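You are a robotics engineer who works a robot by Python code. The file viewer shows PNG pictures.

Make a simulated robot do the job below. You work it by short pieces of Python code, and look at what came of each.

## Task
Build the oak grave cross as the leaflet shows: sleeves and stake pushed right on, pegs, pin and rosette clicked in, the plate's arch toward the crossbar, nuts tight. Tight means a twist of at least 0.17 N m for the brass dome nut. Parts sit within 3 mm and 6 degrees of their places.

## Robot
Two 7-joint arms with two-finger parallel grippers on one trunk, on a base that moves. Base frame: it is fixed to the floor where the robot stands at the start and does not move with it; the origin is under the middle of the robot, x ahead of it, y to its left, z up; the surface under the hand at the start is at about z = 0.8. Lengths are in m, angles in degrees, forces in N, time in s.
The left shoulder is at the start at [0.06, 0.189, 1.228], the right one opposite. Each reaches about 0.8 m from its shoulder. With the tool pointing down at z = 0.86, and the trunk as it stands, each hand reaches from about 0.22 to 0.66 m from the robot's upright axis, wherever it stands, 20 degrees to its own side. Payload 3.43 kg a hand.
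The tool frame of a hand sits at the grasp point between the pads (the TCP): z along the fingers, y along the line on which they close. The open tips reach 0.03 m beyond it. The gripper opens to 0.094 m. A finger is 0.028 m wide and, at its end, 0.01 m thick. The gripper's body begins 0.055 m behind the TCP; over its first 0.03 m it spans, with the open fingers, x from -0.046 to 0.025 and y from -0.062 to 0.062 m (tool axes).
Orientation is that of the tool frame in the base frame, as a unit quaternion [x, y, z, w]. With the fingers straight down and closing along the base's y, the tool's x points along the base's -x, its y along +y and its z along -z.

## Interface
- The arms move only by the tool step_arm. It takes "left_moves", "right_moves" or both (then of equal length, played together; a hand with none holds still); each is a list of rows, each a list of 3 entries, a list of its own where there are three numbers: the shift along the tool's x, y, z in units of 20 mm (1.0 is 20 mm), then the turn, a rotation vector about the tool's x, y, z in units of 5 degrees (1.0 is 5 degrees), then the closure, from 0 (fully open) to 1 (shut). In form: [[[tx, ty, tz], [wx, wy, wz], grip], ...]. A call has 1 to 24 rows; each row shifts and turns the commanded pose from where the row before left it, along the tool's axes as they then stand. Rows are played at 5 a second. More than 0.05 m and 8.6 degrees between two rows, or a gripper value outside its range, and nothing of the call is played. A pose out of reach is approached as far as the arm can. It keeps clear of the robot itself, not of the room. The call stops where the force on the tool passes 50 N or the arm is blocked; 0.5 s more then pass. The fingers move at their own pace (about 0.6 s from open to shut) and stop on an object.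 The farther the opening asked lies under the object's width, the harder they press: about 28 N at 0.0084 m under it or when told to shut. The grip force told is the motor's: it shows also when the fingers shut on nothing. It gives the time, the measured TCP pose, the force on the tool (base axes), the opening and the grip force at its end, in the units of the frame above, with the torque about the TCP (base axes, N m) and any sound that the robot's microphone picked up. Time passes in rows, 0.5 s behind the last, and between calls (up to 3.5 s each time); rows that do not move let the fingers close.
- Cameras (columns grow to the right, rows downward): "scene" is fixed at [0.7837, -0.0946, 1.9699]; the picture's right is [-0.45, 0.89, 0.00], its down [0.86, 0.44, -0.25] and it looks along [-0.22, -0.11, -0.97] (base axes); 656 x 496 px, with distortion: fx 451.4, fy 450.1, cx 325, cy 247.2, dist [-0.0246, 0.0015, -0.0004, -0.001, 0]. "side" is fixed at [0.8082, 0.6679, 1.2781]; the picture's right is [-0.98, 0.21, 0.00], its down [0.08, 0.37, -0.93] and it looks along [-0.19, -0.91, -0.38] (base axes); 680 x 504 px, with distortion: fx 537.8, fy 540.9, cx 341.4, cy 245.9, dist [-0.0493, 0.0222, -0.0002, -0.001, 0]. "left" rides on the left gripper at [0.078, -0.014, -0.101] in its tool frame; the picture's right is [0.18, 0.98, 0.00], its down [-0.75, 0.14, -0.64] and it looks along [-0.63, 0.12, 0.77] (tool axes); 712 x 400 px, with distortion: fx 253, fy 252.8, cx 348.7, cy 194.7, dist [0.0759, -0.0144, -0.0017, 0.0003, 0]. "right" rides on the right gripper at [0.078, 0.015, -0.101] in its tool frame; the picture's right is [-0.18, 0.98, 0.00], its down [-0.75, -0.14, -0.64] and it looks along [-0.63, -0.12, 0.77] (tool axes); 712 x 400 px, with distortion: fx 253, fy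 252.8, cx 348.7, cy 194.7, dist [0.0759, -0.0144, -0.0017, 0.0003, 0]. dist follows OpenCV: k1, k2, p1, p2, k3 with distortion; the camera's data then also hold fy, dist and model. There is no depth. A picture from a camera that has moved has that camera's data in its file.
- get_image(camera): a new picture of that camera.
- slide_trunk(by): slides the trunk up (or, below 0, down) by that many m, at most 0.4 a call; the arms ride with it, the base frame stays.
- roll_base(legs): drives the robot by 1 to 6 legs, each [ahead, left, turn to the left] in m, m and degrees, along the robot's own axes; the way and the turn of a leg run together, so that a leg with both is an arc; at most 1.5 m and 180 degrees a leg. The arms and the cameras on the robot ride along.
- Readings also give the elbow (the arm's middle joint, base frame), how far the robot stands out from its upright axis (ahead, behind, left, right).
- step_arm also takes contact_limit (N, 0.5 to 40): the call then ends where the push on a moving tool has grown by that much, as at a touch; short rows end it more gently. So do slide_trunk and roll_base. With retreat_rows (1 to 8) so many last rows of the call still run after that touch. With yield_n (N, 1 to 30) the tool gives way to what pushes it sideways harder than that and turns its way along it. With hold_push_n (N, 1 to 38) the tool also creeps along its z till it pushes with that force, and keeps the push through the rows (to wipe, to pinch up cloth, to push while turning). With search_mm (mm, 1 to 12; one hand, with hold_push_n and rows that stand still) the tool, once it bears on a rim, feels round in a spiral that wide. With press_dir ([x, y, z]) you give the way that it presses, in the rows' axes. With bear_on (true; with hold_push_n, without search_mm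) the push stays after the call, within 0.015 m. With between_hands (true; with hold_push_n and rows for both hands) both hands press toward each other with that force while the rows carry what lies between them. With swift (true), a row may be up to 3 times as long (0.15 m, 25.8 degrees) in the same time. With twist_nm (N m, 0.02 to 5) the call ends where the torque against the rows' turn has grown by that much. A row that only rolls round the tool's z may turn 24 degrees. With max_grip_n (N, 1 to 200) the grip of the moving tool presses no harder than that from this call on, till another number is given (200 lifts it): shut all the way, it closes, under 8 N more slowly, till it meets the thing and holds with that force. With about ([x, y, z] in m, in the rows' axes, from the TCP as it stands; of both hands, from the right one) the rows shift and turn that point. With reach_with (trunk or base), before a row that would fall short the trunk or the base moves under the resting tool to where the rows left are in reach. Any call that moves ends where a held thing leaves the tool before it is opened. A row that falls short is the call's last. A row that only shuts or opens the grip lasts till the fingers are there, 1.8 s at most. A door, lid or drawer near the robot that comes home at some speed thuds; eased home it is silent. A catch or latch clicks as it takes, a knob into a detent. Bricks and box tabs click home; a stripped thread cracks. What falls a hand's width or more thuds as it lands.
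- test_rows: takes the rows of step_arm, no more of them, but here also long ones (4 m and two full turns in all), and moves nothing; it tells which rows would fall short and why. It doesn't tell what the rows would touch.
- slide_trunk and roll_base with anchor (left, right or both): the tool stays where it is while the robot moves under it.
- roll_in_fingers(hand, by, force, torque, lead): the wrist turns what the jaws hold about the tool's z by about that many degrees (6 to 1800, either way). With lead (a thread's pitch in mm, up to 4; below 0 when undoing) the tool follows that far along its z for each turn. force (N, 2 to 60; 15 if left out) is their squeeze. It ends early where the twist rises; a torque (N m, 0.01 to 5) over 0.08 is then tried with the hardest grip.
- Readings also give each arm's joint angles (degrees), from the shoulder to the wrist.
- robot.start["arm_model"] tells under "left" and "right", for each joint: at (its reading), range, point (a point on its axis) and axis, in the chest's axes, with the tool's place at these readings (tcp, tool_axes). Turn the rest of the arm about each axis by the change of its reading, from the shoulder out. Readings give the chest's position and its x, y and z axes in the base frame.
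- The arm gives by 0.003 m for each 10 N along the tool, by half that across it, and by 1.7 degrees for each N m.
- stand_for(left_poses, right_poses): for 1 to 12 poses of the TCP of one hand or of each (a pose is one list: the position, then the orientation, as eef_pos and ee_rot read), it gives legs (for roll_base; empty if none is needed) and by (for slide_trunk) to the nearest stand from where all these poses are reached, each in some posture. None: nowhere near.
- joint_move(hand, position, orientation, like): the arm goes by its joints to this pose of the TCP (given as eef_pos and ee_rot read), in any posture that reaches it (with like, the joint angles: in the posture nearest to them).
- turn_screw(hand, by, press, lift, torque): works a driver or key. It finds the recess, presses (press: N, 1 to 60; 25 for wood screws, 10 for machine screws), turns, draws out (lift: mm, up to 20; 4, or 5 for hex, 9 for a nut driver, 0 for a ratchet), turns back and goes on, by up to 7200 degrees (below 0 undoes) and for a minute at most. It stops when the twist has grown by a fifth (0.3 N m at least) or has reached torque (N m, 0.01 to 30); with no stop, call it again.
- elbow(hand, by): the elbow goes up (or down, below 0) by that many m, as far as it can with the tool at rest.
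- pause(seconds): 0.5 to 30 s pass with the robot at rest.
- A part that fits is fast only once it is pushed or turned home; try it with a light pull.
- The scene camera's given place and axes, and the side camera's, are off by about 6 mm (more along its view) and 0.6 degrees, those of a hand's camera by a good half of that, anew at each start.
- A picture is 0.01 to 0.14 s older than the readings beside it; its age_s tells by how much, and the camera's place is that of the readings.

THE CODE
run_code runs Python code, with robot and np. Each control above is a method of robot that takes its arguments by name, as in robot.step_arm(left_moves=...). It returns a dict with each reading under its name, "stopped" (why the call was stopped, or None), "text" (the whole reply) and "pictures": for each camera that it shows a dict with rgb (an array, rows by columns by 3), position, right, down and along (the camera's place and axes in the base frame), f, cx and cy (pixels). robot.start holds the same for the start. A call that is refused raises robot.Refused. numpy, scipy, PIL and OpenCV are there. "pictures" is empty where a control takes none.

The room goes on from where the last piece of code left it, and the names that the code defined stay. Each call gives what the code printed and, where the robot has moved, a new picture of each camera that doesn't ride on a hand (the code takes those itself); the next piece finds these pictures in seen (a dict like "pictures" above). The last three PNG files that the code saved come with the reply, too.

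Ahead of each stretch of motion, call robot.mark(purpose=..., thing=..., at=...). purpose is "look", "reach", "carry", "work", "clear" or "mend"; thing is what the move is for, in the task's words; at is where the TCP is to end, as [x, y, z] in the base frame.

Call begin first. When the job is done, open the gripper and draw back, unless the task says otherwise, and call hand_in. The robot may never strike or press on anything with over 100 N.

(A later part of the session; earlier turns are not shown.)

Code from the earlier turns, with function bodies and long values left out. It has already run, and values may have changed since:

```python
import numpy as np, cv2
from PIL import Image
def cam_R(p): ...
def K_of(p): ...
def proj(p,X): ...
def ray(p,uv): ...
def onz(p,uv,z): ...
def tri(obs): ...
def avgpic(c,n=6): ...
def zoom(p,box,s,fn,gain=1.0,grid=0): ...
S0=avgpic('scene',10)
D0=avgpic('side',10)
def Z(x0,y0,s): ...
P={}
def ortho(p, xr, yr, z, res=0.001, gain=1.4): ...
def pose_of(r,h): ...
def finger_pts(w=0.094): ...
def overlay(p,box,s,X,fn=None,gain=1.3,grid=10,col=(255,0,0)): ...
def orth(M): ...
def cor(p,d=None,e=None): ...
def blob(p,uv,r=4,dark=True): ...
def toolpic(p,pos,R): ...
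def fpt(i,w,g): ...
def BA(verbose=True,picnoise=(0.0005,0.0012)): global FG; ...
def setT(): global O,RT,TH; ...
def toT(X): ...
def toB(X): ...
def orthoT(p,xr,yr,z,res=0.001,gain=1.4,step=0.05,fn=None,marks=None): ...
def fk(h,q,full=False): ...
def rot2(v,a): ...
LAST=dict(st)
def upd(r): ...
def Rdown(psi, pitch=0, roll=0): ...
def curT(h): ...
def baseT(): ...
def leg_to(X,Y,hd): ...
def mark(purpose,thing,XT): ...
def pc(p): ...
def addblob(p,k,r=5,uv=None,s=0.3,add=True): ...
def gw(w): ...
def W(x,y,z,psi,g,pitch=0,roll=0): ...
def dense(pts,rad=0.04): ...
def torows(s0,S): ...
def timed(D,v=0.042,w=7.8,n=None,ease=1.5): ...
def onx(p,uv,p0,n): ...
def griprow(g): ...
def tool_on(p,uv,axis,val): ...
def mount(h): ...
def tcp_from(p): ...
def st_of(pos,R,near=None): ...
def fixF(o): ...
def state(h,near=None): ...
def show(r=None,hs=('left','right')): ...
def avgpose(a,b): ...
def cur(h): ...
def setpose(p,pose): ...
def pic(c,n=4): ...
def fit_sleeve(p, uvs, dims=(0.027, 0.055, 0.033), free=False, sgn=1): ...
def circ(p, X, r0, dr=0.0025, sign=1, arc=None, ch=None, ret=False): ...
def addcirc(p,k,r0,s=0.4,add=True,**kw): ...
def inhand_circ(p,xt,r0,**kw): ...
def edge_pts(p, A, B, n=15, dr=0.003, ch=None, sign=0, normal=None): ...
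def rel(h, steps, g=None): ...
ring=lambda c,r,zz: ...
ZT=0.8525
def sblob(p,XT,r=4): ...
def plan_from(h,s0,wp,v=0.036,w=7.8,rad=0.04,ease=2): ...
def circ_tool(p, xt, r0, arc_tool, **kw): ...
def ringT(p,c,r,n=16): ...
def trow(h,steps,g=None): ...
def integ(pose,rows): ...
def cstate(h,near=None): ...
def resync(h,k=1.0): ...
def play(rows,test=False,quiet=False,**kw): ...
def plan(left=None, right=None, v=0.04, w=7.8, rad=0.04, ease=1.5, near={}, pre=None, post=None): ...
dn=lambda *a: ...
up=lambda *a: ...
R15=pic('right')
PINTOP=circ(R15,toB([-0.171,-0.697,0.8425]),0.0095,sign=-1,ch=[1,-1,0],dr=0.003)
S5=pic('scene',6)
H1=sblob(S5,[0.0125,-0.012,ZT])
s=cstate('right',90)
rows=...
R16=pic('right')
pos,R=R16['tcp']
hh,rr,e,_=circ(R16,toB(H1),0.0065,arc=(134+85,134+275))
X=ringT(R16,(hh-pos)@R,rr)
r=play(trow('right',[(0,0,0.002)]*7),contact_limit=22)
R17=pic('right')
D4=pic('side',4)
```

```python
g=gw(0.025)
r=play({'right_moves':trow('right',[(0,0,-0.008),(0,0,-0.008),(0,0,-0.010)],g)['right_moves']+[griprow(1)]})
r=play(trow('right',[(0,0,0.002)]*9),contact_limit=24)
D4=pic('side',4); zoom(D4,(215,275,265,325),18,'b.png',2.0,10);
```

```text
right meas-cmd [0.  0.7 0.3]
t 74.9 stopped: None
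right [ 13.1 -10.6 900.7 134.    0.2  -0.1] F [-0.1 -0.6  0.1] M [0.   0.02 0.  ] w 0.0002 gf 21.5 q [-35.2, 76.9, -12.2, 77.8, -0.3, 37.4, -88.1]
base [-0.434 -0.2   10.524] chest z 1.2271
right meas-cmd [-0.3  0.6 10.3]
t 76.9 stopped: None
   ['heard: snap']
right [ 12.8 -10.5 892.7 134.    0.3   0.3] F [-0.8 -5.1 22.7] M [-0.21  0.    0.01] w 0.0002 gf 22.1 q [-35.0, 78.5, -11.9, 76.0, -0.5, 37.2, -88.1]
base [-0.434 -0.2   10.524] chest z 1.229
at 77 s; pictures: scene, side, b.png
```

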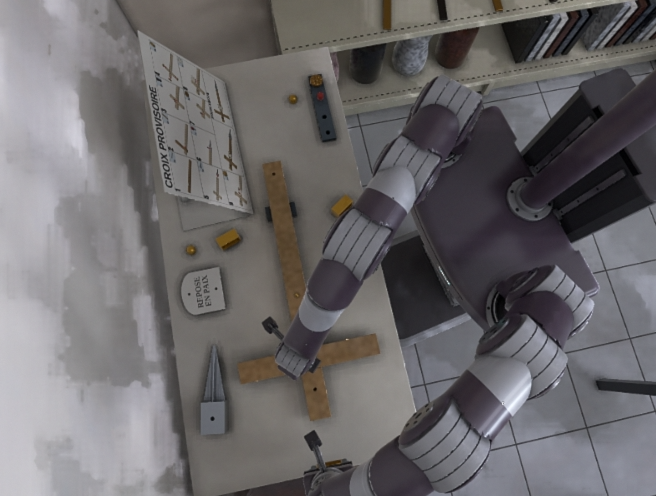

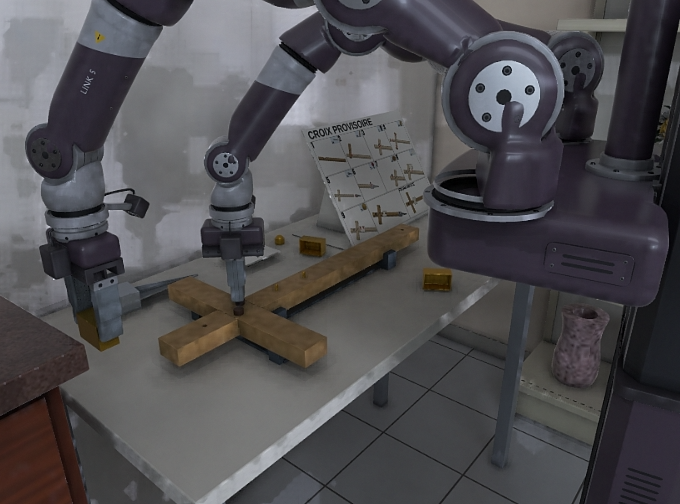

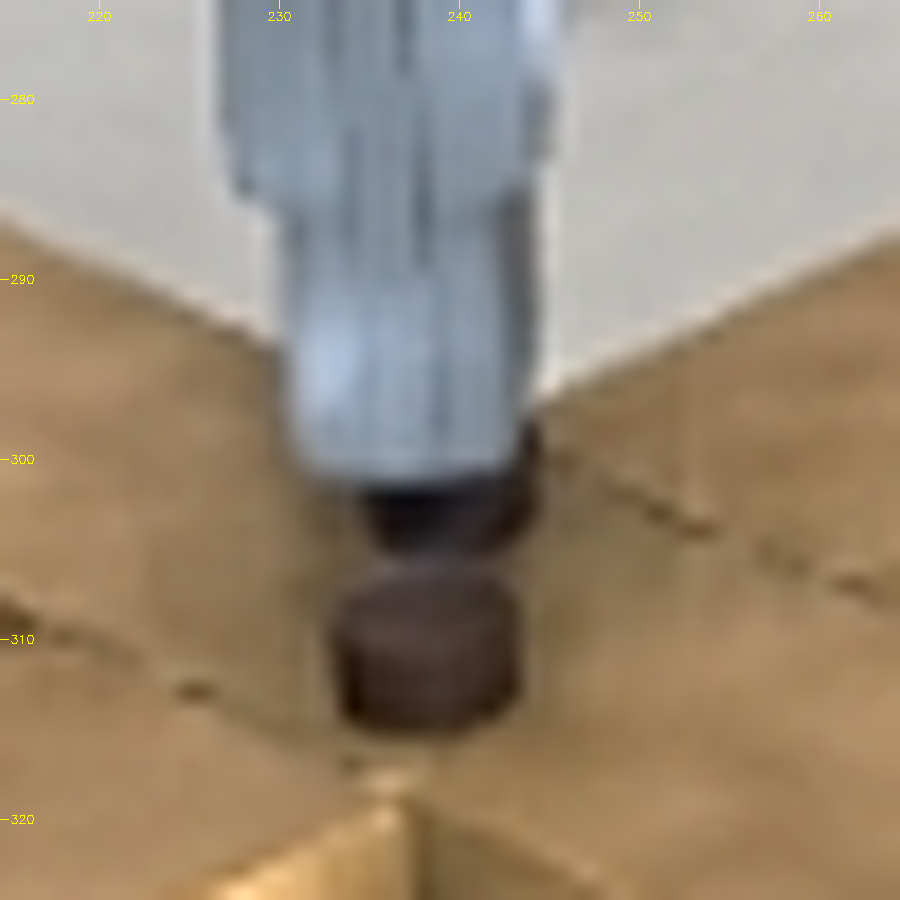

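```python
def post_now(S=None,names=('roshole','pinhole')):
    S=pic('scene',6) if S is None else S
    a=sblob(S,toT(P['roshole'])+POST[0]); b=sblob(S,toT(P['pinhole'])+POST[1])
    da_=a-sblob(S0,toT(P['roshole'])); db_=b-sblob(S0,toT(P['pinhole']))
    print('post moved: head',(da_*1e3).round(1),'foot',(db_*1e3).round(1)); return [da_,db_]
POST=[np.array([0.001,-0.001,0]),np.array([-0.001,-0.001,0])]
POST=post_now()
D5=pic('side',6)
a=zoom(D0,(360,235,420,280),10,None,1.8,10); b=zoom(D5,(360,235,420,280),10,None,1.8,10)
Image.fromarray(np.hstack([a,b])).save('a.png')
L9=pic('left'); zoom(L9,(290,95,430,210),8,'b.png',1.4,10);
```

```text
post moved: head [-0.3 -1.   0. ] foot [-0.7 -0.8  0. ]
at 77 s; pictures: a.png, b.png
```

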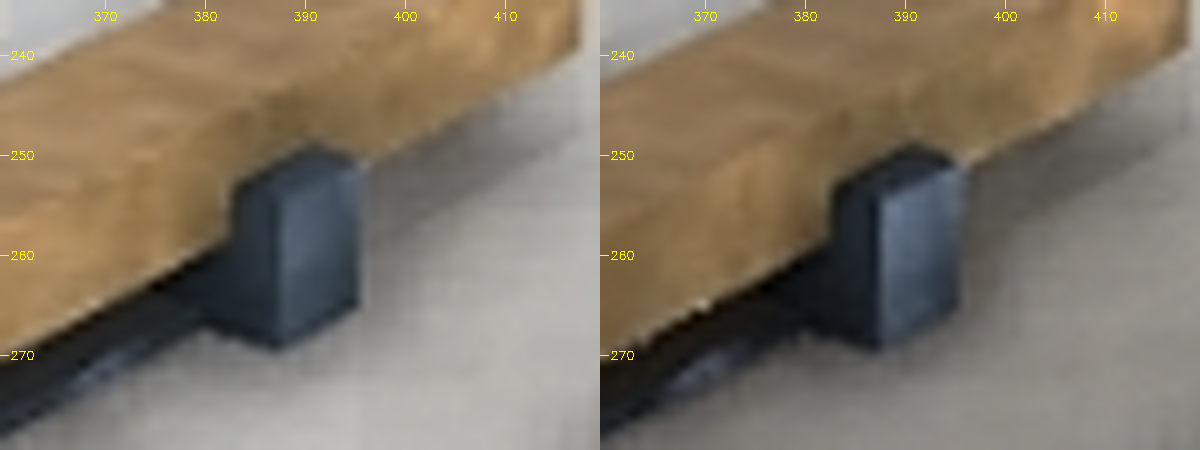

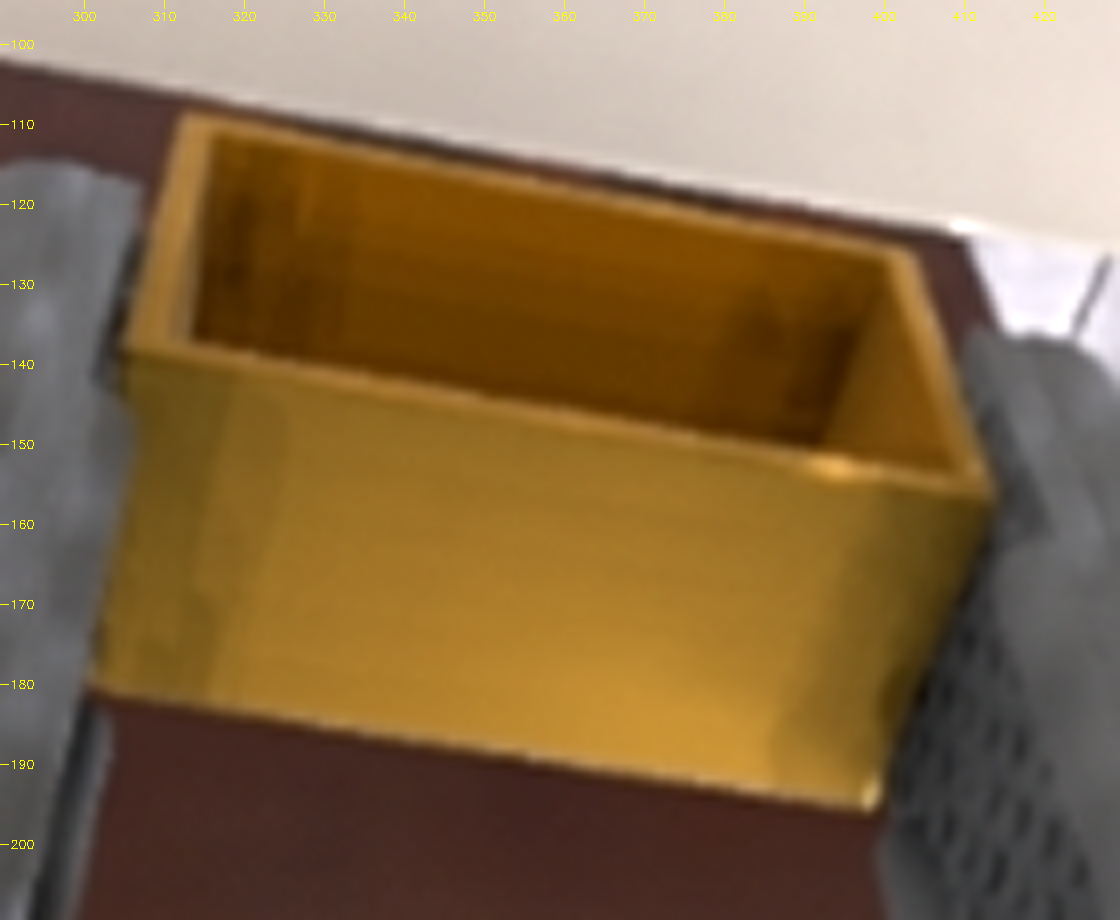

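```python
z8=Z(290,95,8)
SLV=fit_sleeve(L9,[z8(*u) for u in[(123,353),(995,500),(880,812),(92,692),(182,110),(915,250)]],dims=(0.026,0.0553,0.035))
FOOT=(toT(P['foot1'])+toT(P['foot2']))/2+POST[1]; HEAD=(toT(P['head1'])+toT(P['head2']))/2+POST[0]; print(FOOT,HEAD)
resync('left')
yl=HEAD[1]+0.0123+0.006; yr=FOOT[1]-0.014-0.004
ym=lambda *a:[np.array([0,x*1e-3,0]) for x in a]
xm=lambda *a:[np.array([x*1e-3,0,0]) for x in a]
rows=plan(left=[W(HEAD[0],0.20,0.8661,90,1),W(HEAD[0],yl,0.8661,90,1)],
          right=[W(0.013,-0.011,0.93,134,1),W(-0.005,yr,0.93,90,1),W(FOOT[0],yr,0.8615,90,1)],v=0.044,rad={'left':0.02,'right':0.035},post={'left':ym(-4,-3,-2,-2),'right':dn(8,6,3)})
play(rows,test=True)
mark('carry','sleeve',[HEAD[0],yl,0.8661])
r=play(rows)
L10=pic('left'); R18=pic('right'); D5=pic('side',6)
zoom(L10,(260,20,480,220),5,'a.png',1.3,10); zoom(D5,(110,290,220,390),10,'b.png',1.8,10); zoom(R18,(200,60,520,260),3,'c.png',1.3,20);
```

```text
centre [-0.4 -0.1 27.2] rot [-0.1  0.6  0.2] dims [26. 35.] rms 0.45
[-0.00251993 -0.51897005  0.85244602] [-0.00050557  0.13708179  0.85235988]
19 rows: every row is in reach
left meas-cmd [ 0.8  0.9 -0. ]
right meas-cmd [ 0.6 -1.4  1.3]
t 81.7 stopped: None
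left [  0.3 156.3 866.1  89.8  -0.   -0. ] F [ 0.6  0.1 -1.9] M [-0.02  0.01  0.03] w 0.0557 gf 28.1 q [10.8, 59.5, 18.9, 78.0, 0.4, 23.5, 68.1]
right [  -1.9 -538.4  862.8   90.3   -0.    -0.1] F [ 0.5 -0.4 -0.4] M [0.   0.02 0.  ] w 0.0002 gf 21.8 q [36.5, 62.5, 5.3, 103.3, 0.3, 9.1, -116.5]
base [-0.434 -0.2   10.524] chest z 1.2273
at 82 s; pictures: scene, side, a.png, b.png, c.png
```

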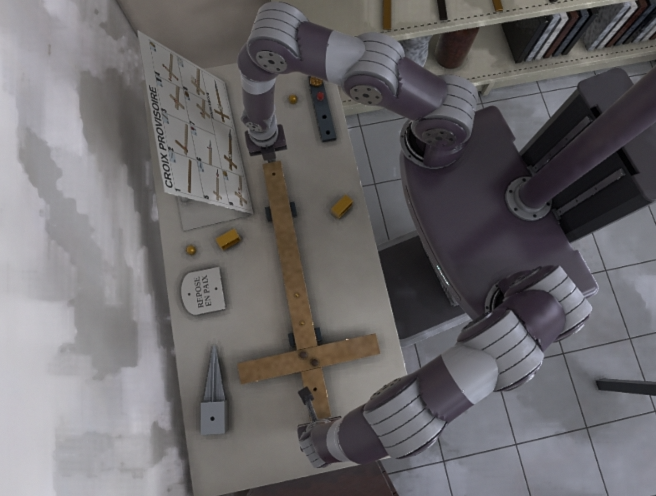

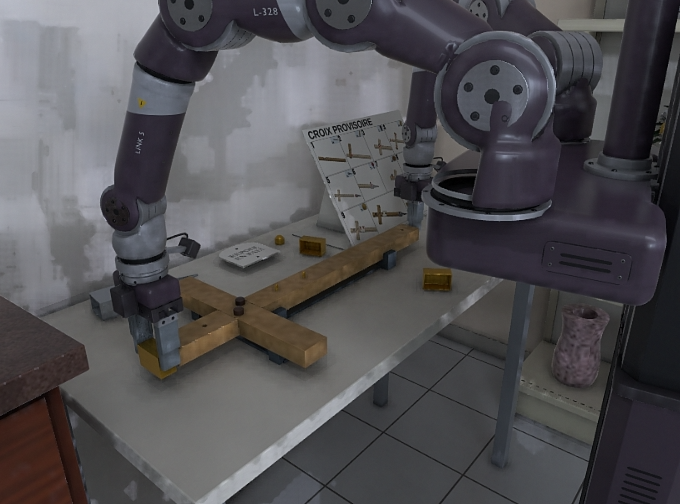

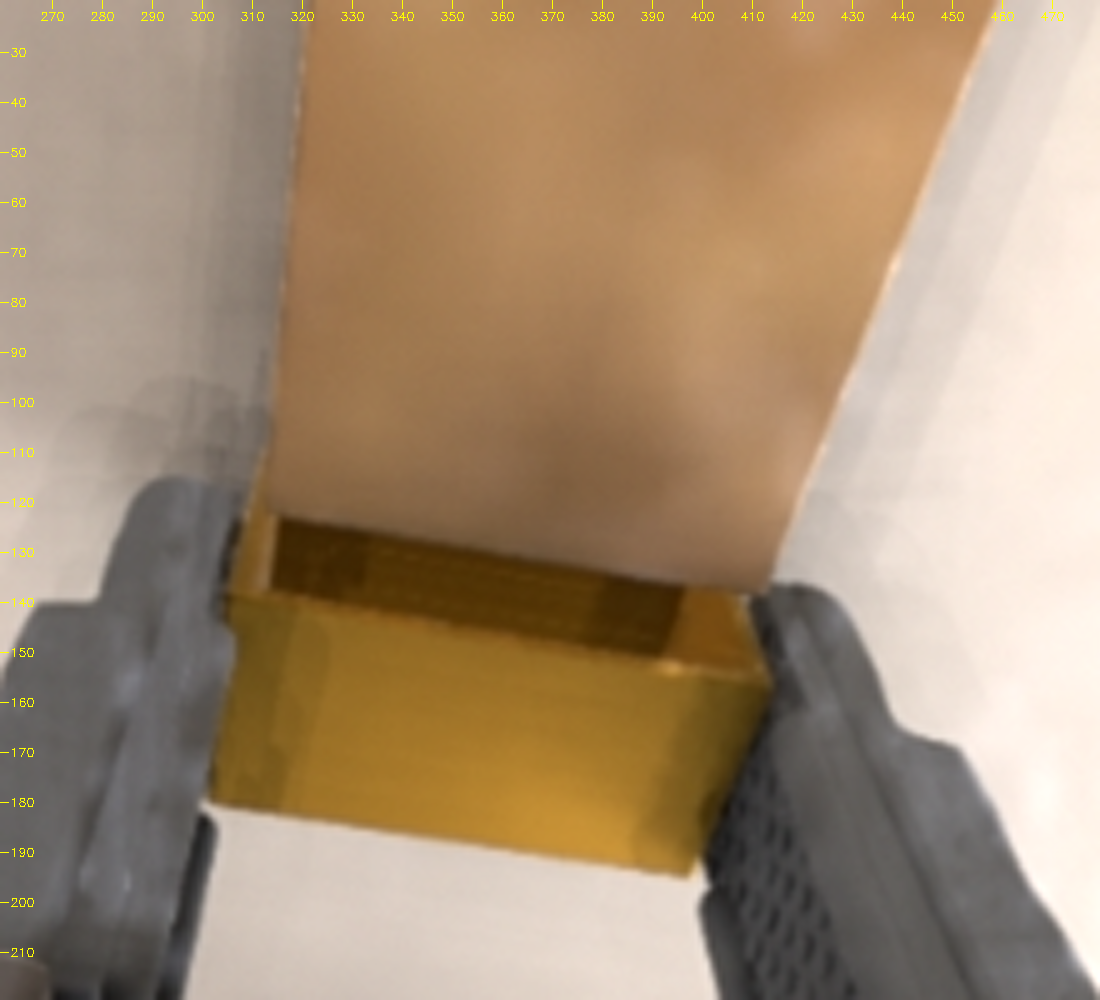

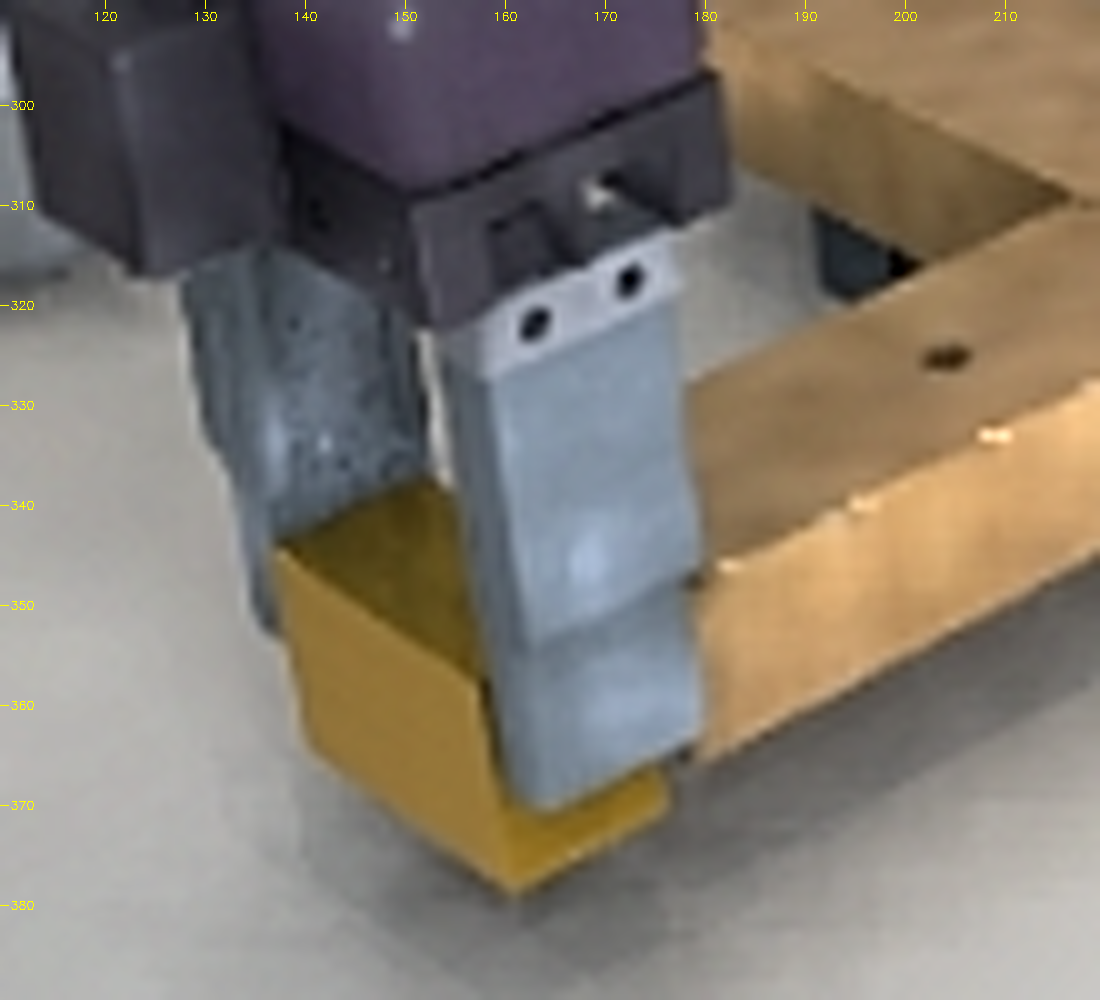

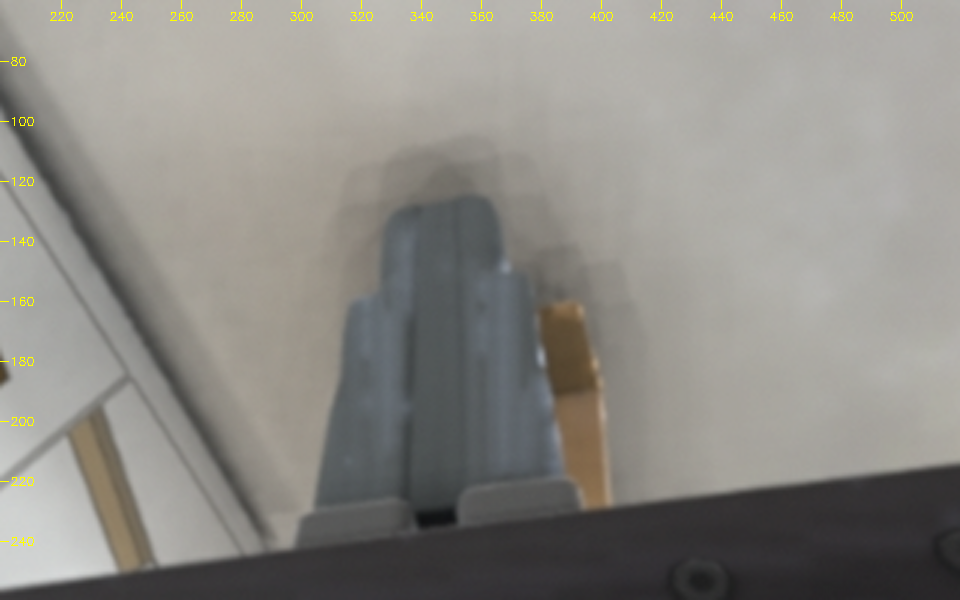

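```python
def tedge(p,a,b,**kw):
    pos,R=p['tcp']; A=pos+R@np.array(a); B=pos+R@np.array(b); o,e=edge_pts(p,A,B,**kw)
    d=(B-A)/np.linalg.norm(B-A); n=np.cross([0,0,1.],d) if kw.get('normal') is None else np.array(kw['normal'])
    return np.array([(A+n*o[0]-pos)@R,(B+n*o[1]-pos)@R])
zt=L10['tcp'][0][2]-ZT
e1=tedge(L10,[0.028,-0.024,zt],[0.07,-0.024,zt],ch=[1,0,-1]); e2=tedge(L10,[0.028,0.025,zt],[0.07,0.025,zt],ch=[1,0,-1])
print('post edges',(e1*1e3).round(2),(e2*1e3).round(2),'centre',((e1+e2)/2*1e3).round(2),'width',((e2-e1)[:,1]*1e3).round(2))
z5b=Z(260,20,5)
print('post end',(tool_on(L10,[z5b(266,512),z5b(770,597)],2,zt)*1e3).round(1))
print('sleeve top',(tool_on(L10,[z5b(226,597),z5b(773,688),z5b(692,880),z5b(207,802)],2,0.0102)*1e3).round(1))
def boxT(c,dx,dy,dz): return [toB(np.array(c)+[sx*dx/2,sy*dy/2,sz*dz/2]) for sx in(-1,1) for sy in(-1,1) for sz in(-1,1)]
pos,R=L10['tcp']; sc=toT(pos+R@np.array([-0.0004,0,0.0277]))
X=boxT(sc,0.0553,0.026,0.035)+[toB([HEAD[0]-0.0243,y,zz]) for y in(0.137,0.12,0.1,0.08) for zz in(ZT,ZT-0.028)]
overlay(cor(D5),(130,325,210,385),14,X,'a.png',1.8,10)
Dc=cor(D5)
for nm,a,b in [('post bottom',[HEAD[0]-0.0243,0.125,ZT-0.028],[HEAD[0]-0.0243,0.06,ZT-0.028]),('post top',[HEAD[0]-0.0243,0.125,ZT],[HEAD[0]-0.0243,0.06,ZT]),
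   ('sleeve bottom side',sc+[-0.0276,0.009,-0.0175],sc+[-0.0276,-0.009,-0.0175]),('sleeve bottom back',sc+[-0.022,0.013,-0.0175],sc+[0.022,0.013,-0.0175]),('sleeve top back',sc+[-0.022,0.013,0.0175],sc+[0.022,0.013,0.0175])]:
    print(nm,(edge_pts(D5,toB(a),toB(b),normal=[0,0,1.],dr=0.004)[0]*1e3).round(2))
```

```text
post edges [[ 28.   -25.14  13.56]
 [ 70.   -25.07  13.56]] [[28.   24.37 13.56]
 [70.   24.41 13.56]] centre [[28.   -0.39 13.56]
 [70.   -0.33 13.56]] width [49.52 49.48]
post end [[ 19.7 -24.9  13.6]
 [ 19.8  24.9  13.6]]
sleeve top [[ 12.  -27.7  10.2]
 [ 11.8  27.5  10.2]
 [-14.2  27.3  10.2]
 [-13.  -28.   10.2]]
post bottom [-1.23 -1.37]
post top [ 0.48 -0.05]
sleeve bottom side [-0.54 -0.55]
sleeve bottom back [-2.74 -0.65]
sleeve top back [-2.25 -1.13]
at 82 s; pictures: a.png
```

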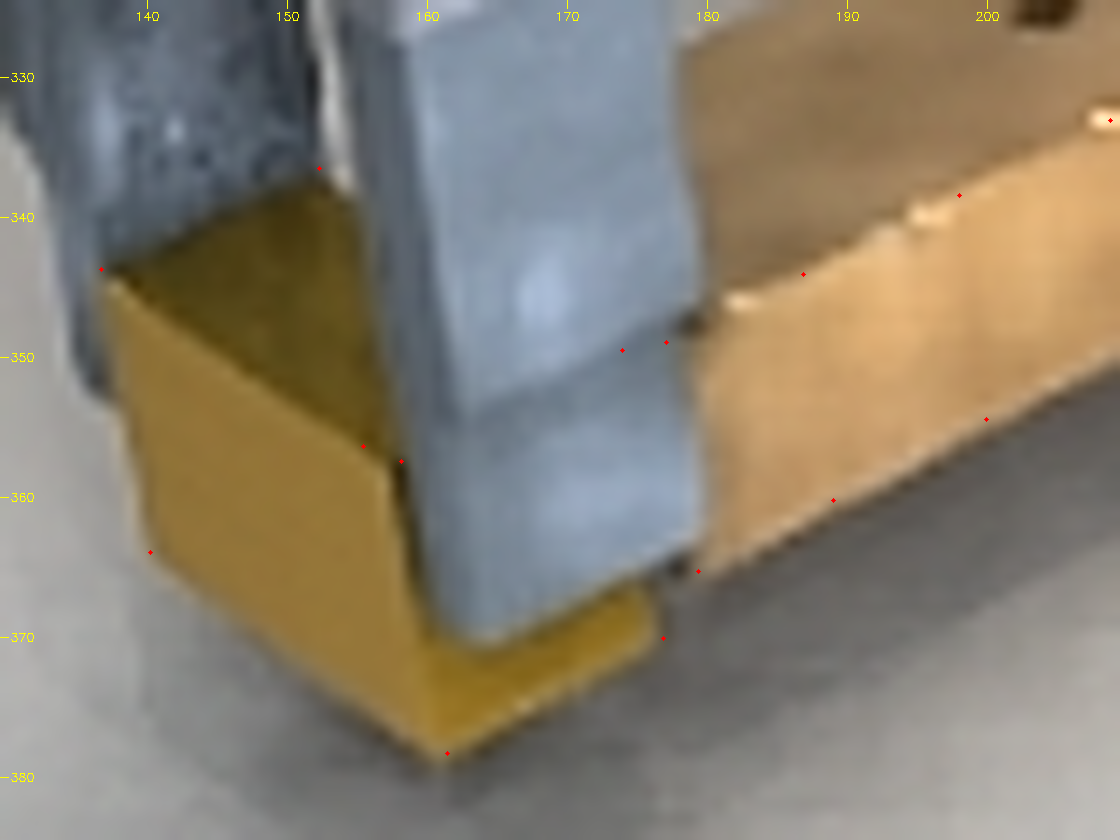

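```python
mark('work','sleeve',[HEAD[0],0.125,0.866])
r=play(trow('left',[(0.003,-0.0001,0.0001)]*3+[(0.004,0,0)]*5),contact_limit=7)
L11=pic('left'); D6=pic('side',4)
zt=L11['tcp'][0][2]-ZT
hh=inhand_circ(L11,[0.058,0,zt],0.0043,dr=0.003); print('rosette hole in tool',hh)
print('right F',(np.array(LAST['right_wrist_force'])@RT).round(1))
zoom(L11,(260,0,480,220),4,'a.png',1.3,10); zoom(D6,(130,290,240,390),8,'b.png',1.8,10);
```

```text
left meas-cmd [0.9 1.3 0.2]
t 83.7 stopped: None
left [  0.8 127.9 866.   89.9  -0.1   0.1] F [0.1 1.6 2.4] M [ 0.08 -0.08  0.02] w 0.0557 gf 27.7 q [7.1, 58.2, 20.1, 80.0, 0.2, 21.4, 72.1]
base [-0.434 -0.2   10.524] chest z 1.2273
rosette hole in tool (array([0.057588  , 0.00067788, 0.01351521]), np.float64(0.004493145801598148), np.float64(4.8732582017394464e-05))
right F [-0.2  0.8  0.4]
at 84 s; pictures: scene, side, a.png, b.png
```

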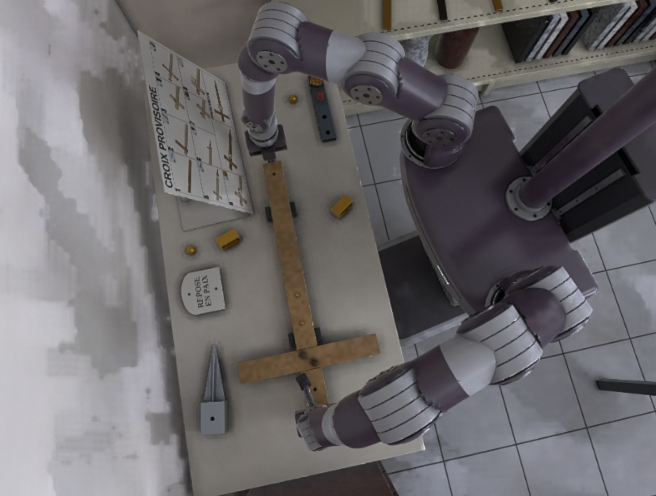

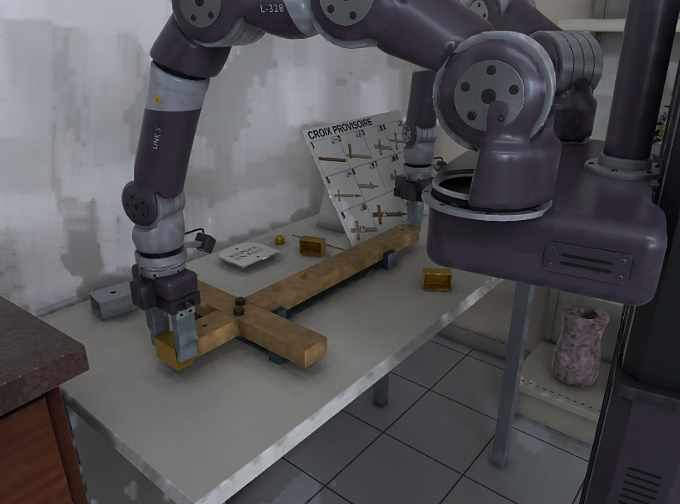

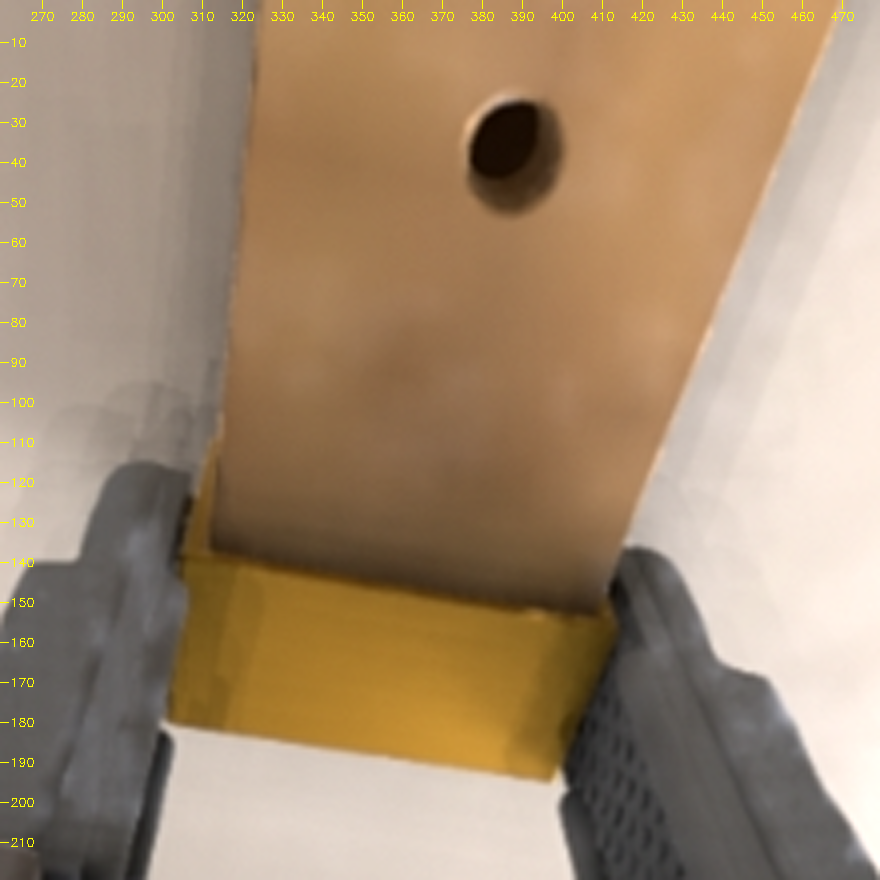

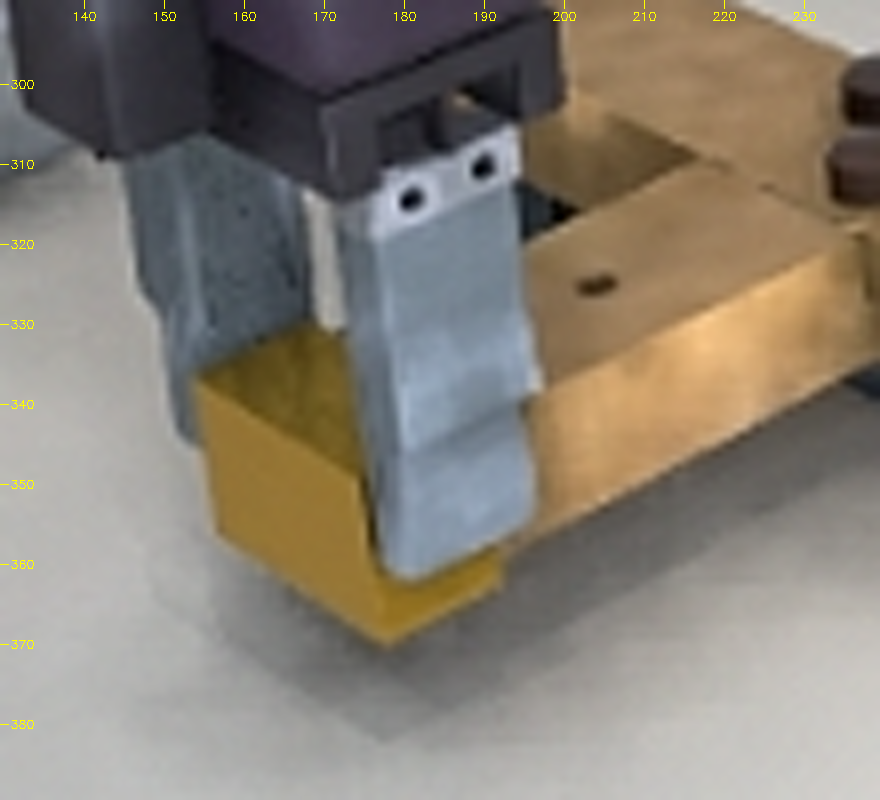

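```python
rows=trow('left',[(0.0015,0,0)]*8); rows.update(trow('right',[(-0.002,0,0)]*2+[(-0.001,0,0)]+[(0,0,0)]*5))
r=play(rows,contact_limit=15)
L11=pic('left'); D6=pic('side',4)
zt=L11['tcp'][0][2]-ZT
hh=inhand_circ(L11,[0.056,0,zt],0.0043,dr=0.003); print('rosette hole in tool',hh)
zoom(L11,(260,0,480,220),4,'a.png',1.3,10); zoom(D6,(130,290,240,390),8,'b.png',1.8,10);
```

```text
t 85.3 stopped: stopped in row 6 (left hand): the force on the tool changed by as much as was asked; the commanded pose now lies on the row's line, as far along as the tool got
   ["stopped in row 6 (left hand): the force on the tool changed by as much as was asked; the commanded pose now lies on the row's line, as far along as the tool got"]
left [  0.5 125.5 865.9  90.2  -0.5   0.1] F [-0.4  2.6 -0.6] M [-0.01 -0.02 -0.02] w 0.0557 gf 27.9 q [6.6, 57.9, 20.4, 80.3, -1.1, 21.1, 74.0]
right [  -1.  -535.3  862.3   90.     0.2   -0.1] F [ 0.6 -0.7 -0.4] M [-0.01 -0.03 -0.06] w 0.0002 gf 21.3 q [35.9, 62.3, 5.5, 103.5, -1.0, 8.6, -114.5]
base [-0.434 -0.2   10.524] chest z 1.2273
rosette hole in tool (array([0.05573413, 0.00072129, 0.0134168 ]), np.float64(0.004497174655183405), np.float64(7.473724794621311e-05))
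at 85 s; pictures: scene, side, a.png, b.png
```

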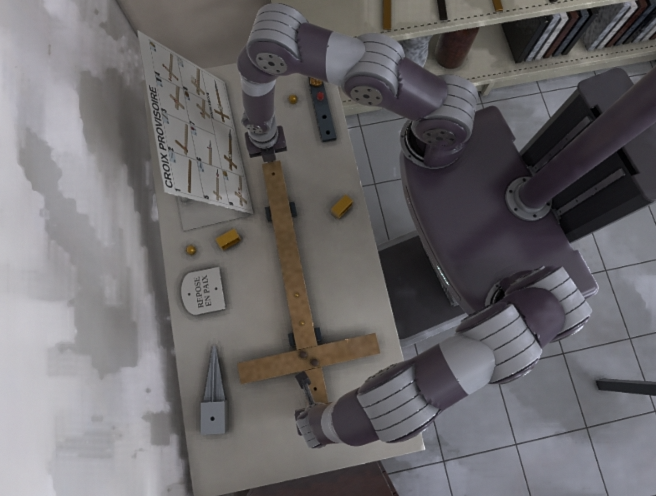

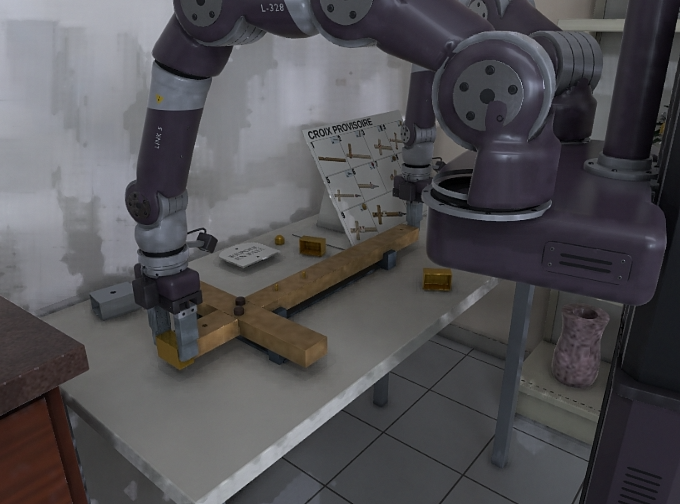

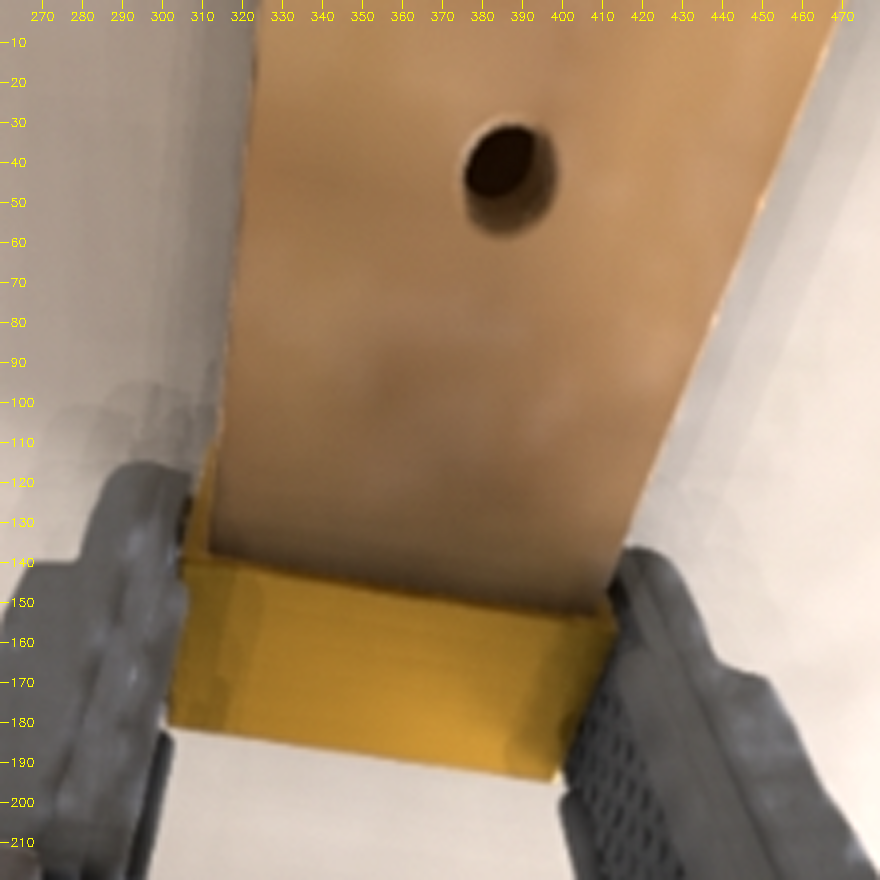

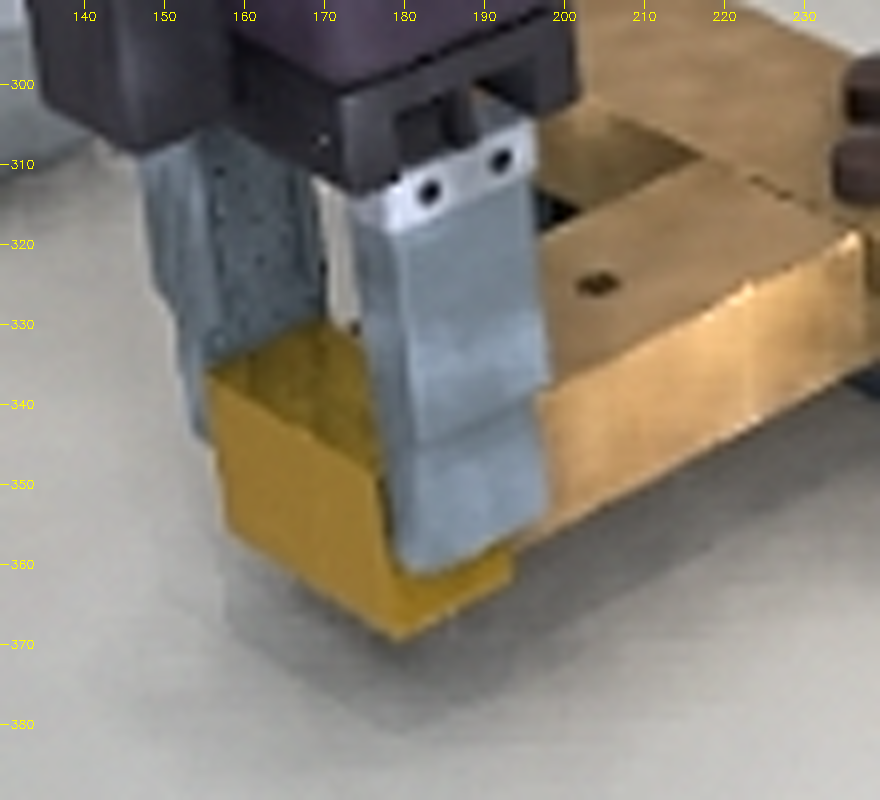

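```python
r=play(trow('left',[(-0.001,0,0)]*4),contact_limit=8)
L12=pic('left')
hh=inhand_circ(L12,[0.056,0,zt],0.0043,dr=0.003); print('rosette hole in tool',hh)
POST=post_now() if False else POST
S6=pic('scene',4); print((sblob(S6,toT(P['pinhole'])+POST[1])-sblob(S0,toT(P['pinhole'])))*1e3)
zoom(L12,(260,0,480,220),4,'a.png',1.3,10);
```

```text
left meas-cmd [ 0.6 -1.1 -0.8]
t 86.3 stopped: None
left [  1.1 128.4 865.1  90.2   0.   -0.1] F [-1.8 -0.8 -0.8] M [-0.01 -0.03 -0.02] w 0.0557 gf 27.3 q [7.3, 58.3, 20.0, 79.7, 0.1, 21.9, 72.3]
base [-0.434 -0.2   10.524] chest z 1.2273
rosette hole in tool (array([0.05929461, 0.0008991 , 0.01341857]), np.float64(0.004487273696355536), np.float64(6.845465948064058e-05))
[-0.05304696 -1.50411453  0.        ]
at 86 s; pictures: scene, side, a.png
```

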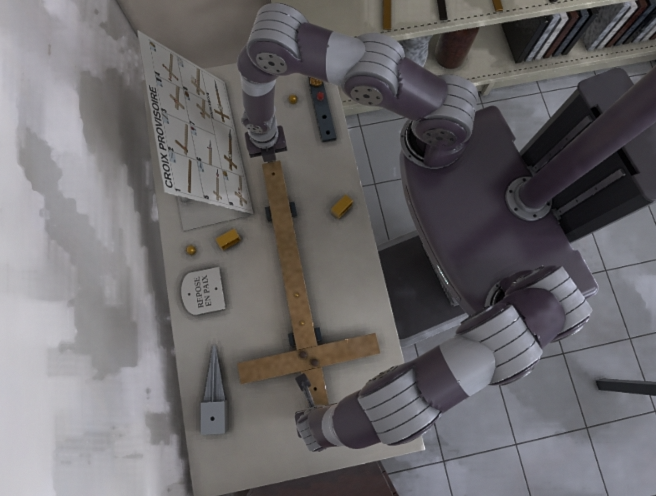

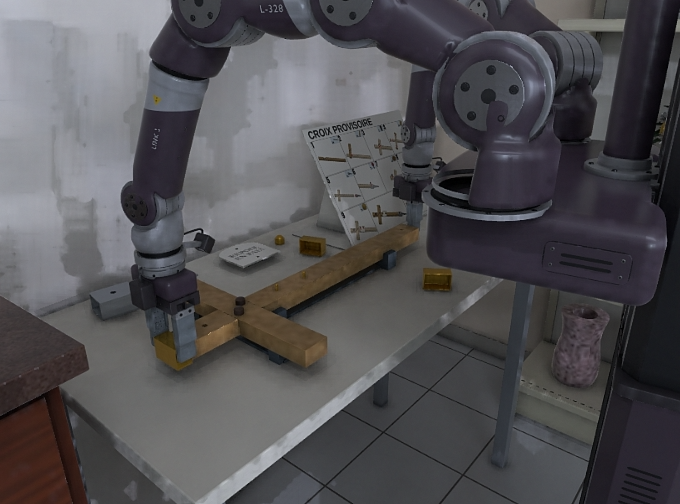

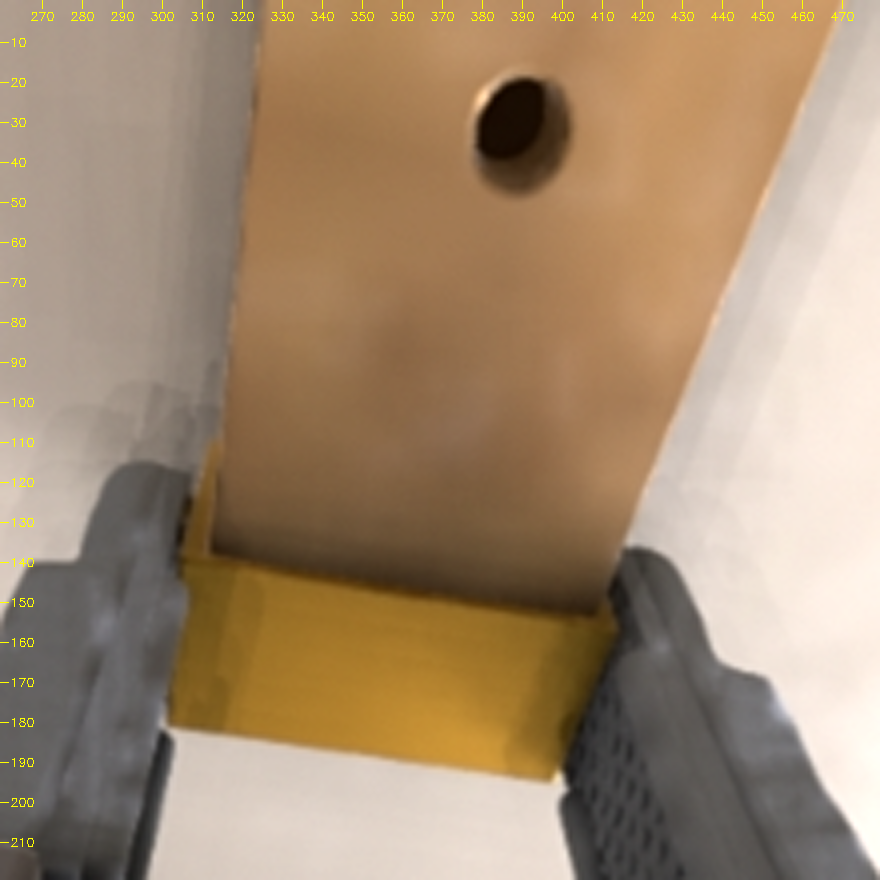

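```python
mark('work','sleeve',[HEAD[0],0.122,0.866])
r=play(trow('left',[(-0.005,0,0),(-0.006,0,0),(-0.005,0,0),(0.004,0,0),(0.006,0,0),(0.006,0,0),(0.003,0,0)]))
r=play(trow('left',[(0,0,0)]*10),hold_push_n=20,press_dir=[1,0,0])
print('right F',(np.array(LAST['right_wrist_force'])@RT).round(1))
L13=pic('left')
hh=inhand_circ(L13,[0.055,0,zt],0.0043,dr=0.003); print('rosette hole in tool',hh)
zoom(L13,(260,0,480,220),4,'a.png',1.3,10);
```

```text
left meas-cmd [-0.2  0.6  0.7]
t 88.0 stopped: None
left [  0.5 126.9 866.4  90.2  -0.   -0. ] F [-0.1  0.1 -0.7] M [-0.01 -0.02 -0.01] w 0.0557 gf 27.3 q [6.9, 58.1, 20.3, 79.9, 0.0, 21.6, 72.8]
base [-0.434 -0.2   10.524] chest z 1.2273
t 90.4 stopped: None
left [  0.9 121.3 865.7  90.3  -0.6   0.1] F [ 0.8 17.3 -1.8] M [ 0.33 -0.04 -0.01] w 0.0557 gf 27.3 q [6.0, 57.6, 20.6, 80.4, -1.3, 21.0, 74.8]
base [-0.434 -0.2   10.524] chest z 1.2273
right F [ -1.7 -15.1  -0.5]
rosette hole in tool (array([0.05570181, 0.0007474 , 0.01340713]), np.float64(0.004507496197960841), np.float64(6.0363171832236284e-05))
at 90 s; pictures: scene, side, a.png
```

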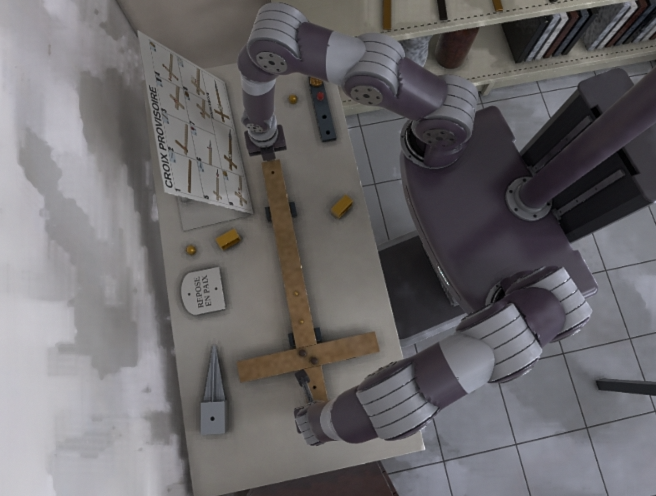

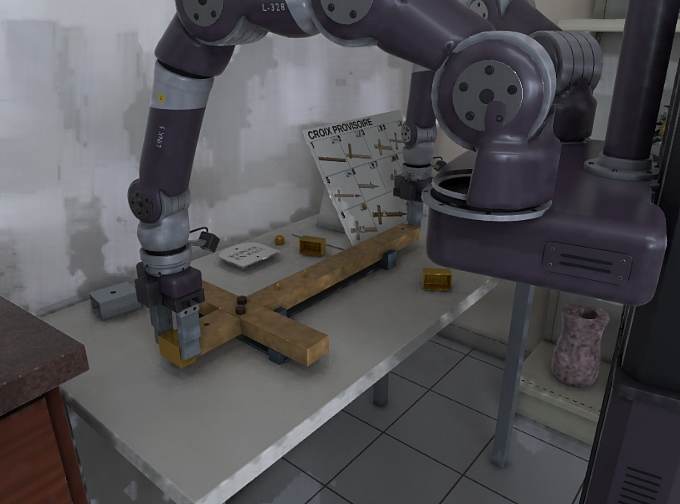

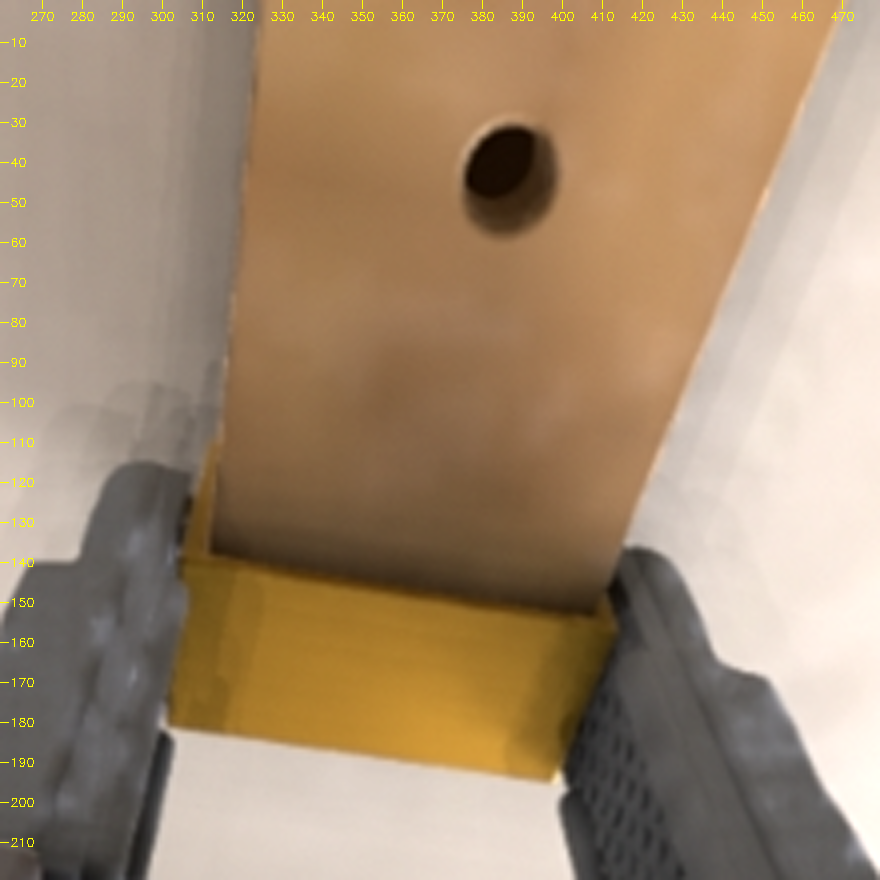

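```python
r=play(trow('left',[(0,0,0)]*8),hold_push_n=28,press_dir=[1,0,0])
print('right F',(np.array(LAST['right_wrist_force'])@RT).round(1))
L14=pic('left')
hh=inhand_circ(L14,[0.055,0,zt],0.0043,dr=0.003); print('rosette hole in tool',hh)
e=tedge(L14,[-0.0135,-0.018,0.0102],[-0.0135,0.018,0.0102]); e0=tedge(L13,[-0.0135,-0.018,0.0102],[-0.0135,0.018,0.0102]); print('sleeve back',e[:,0]*1e3,e0[:,0]*1e3)
print('inner back edge',(tool_on(L9,[z8(820,445),z8(885,290)],1,0.0252)*1e3).round(1))
zoom(L14,(260,0,480,220),4,'a.png',1.3,10);
```

```text
t 92.3 stopped: None
left [  1.3 117.6 865.2  90.1  -0.8   0.1] F [-1.6 24.8 -0.4] M [ 0.39 -0.01 -0.05] w 0.0557 gf 27.4 q [5.4, 57.5, 20.8, 80.5, -2.0, 20.8, 76.1]
base [-0.434 -0.2   10.524] chest z 1.2276
right F [ -1.4 -21.6  -3.1]
rosette hole in tool (array([0.05339865, 0.00065635, 0.01343761]), np.float64(0.004520872640802571), np.float64(6.137656244551825e-05))
sleeve back [-16.06855197 -16.02533396] [-13.90990723 -14.00097113]
inner back edge [[-4.1 25.2 43.2]
 [10.9 25.2 40.3]]
at 92 s; pictures: scene, side, a.png
```

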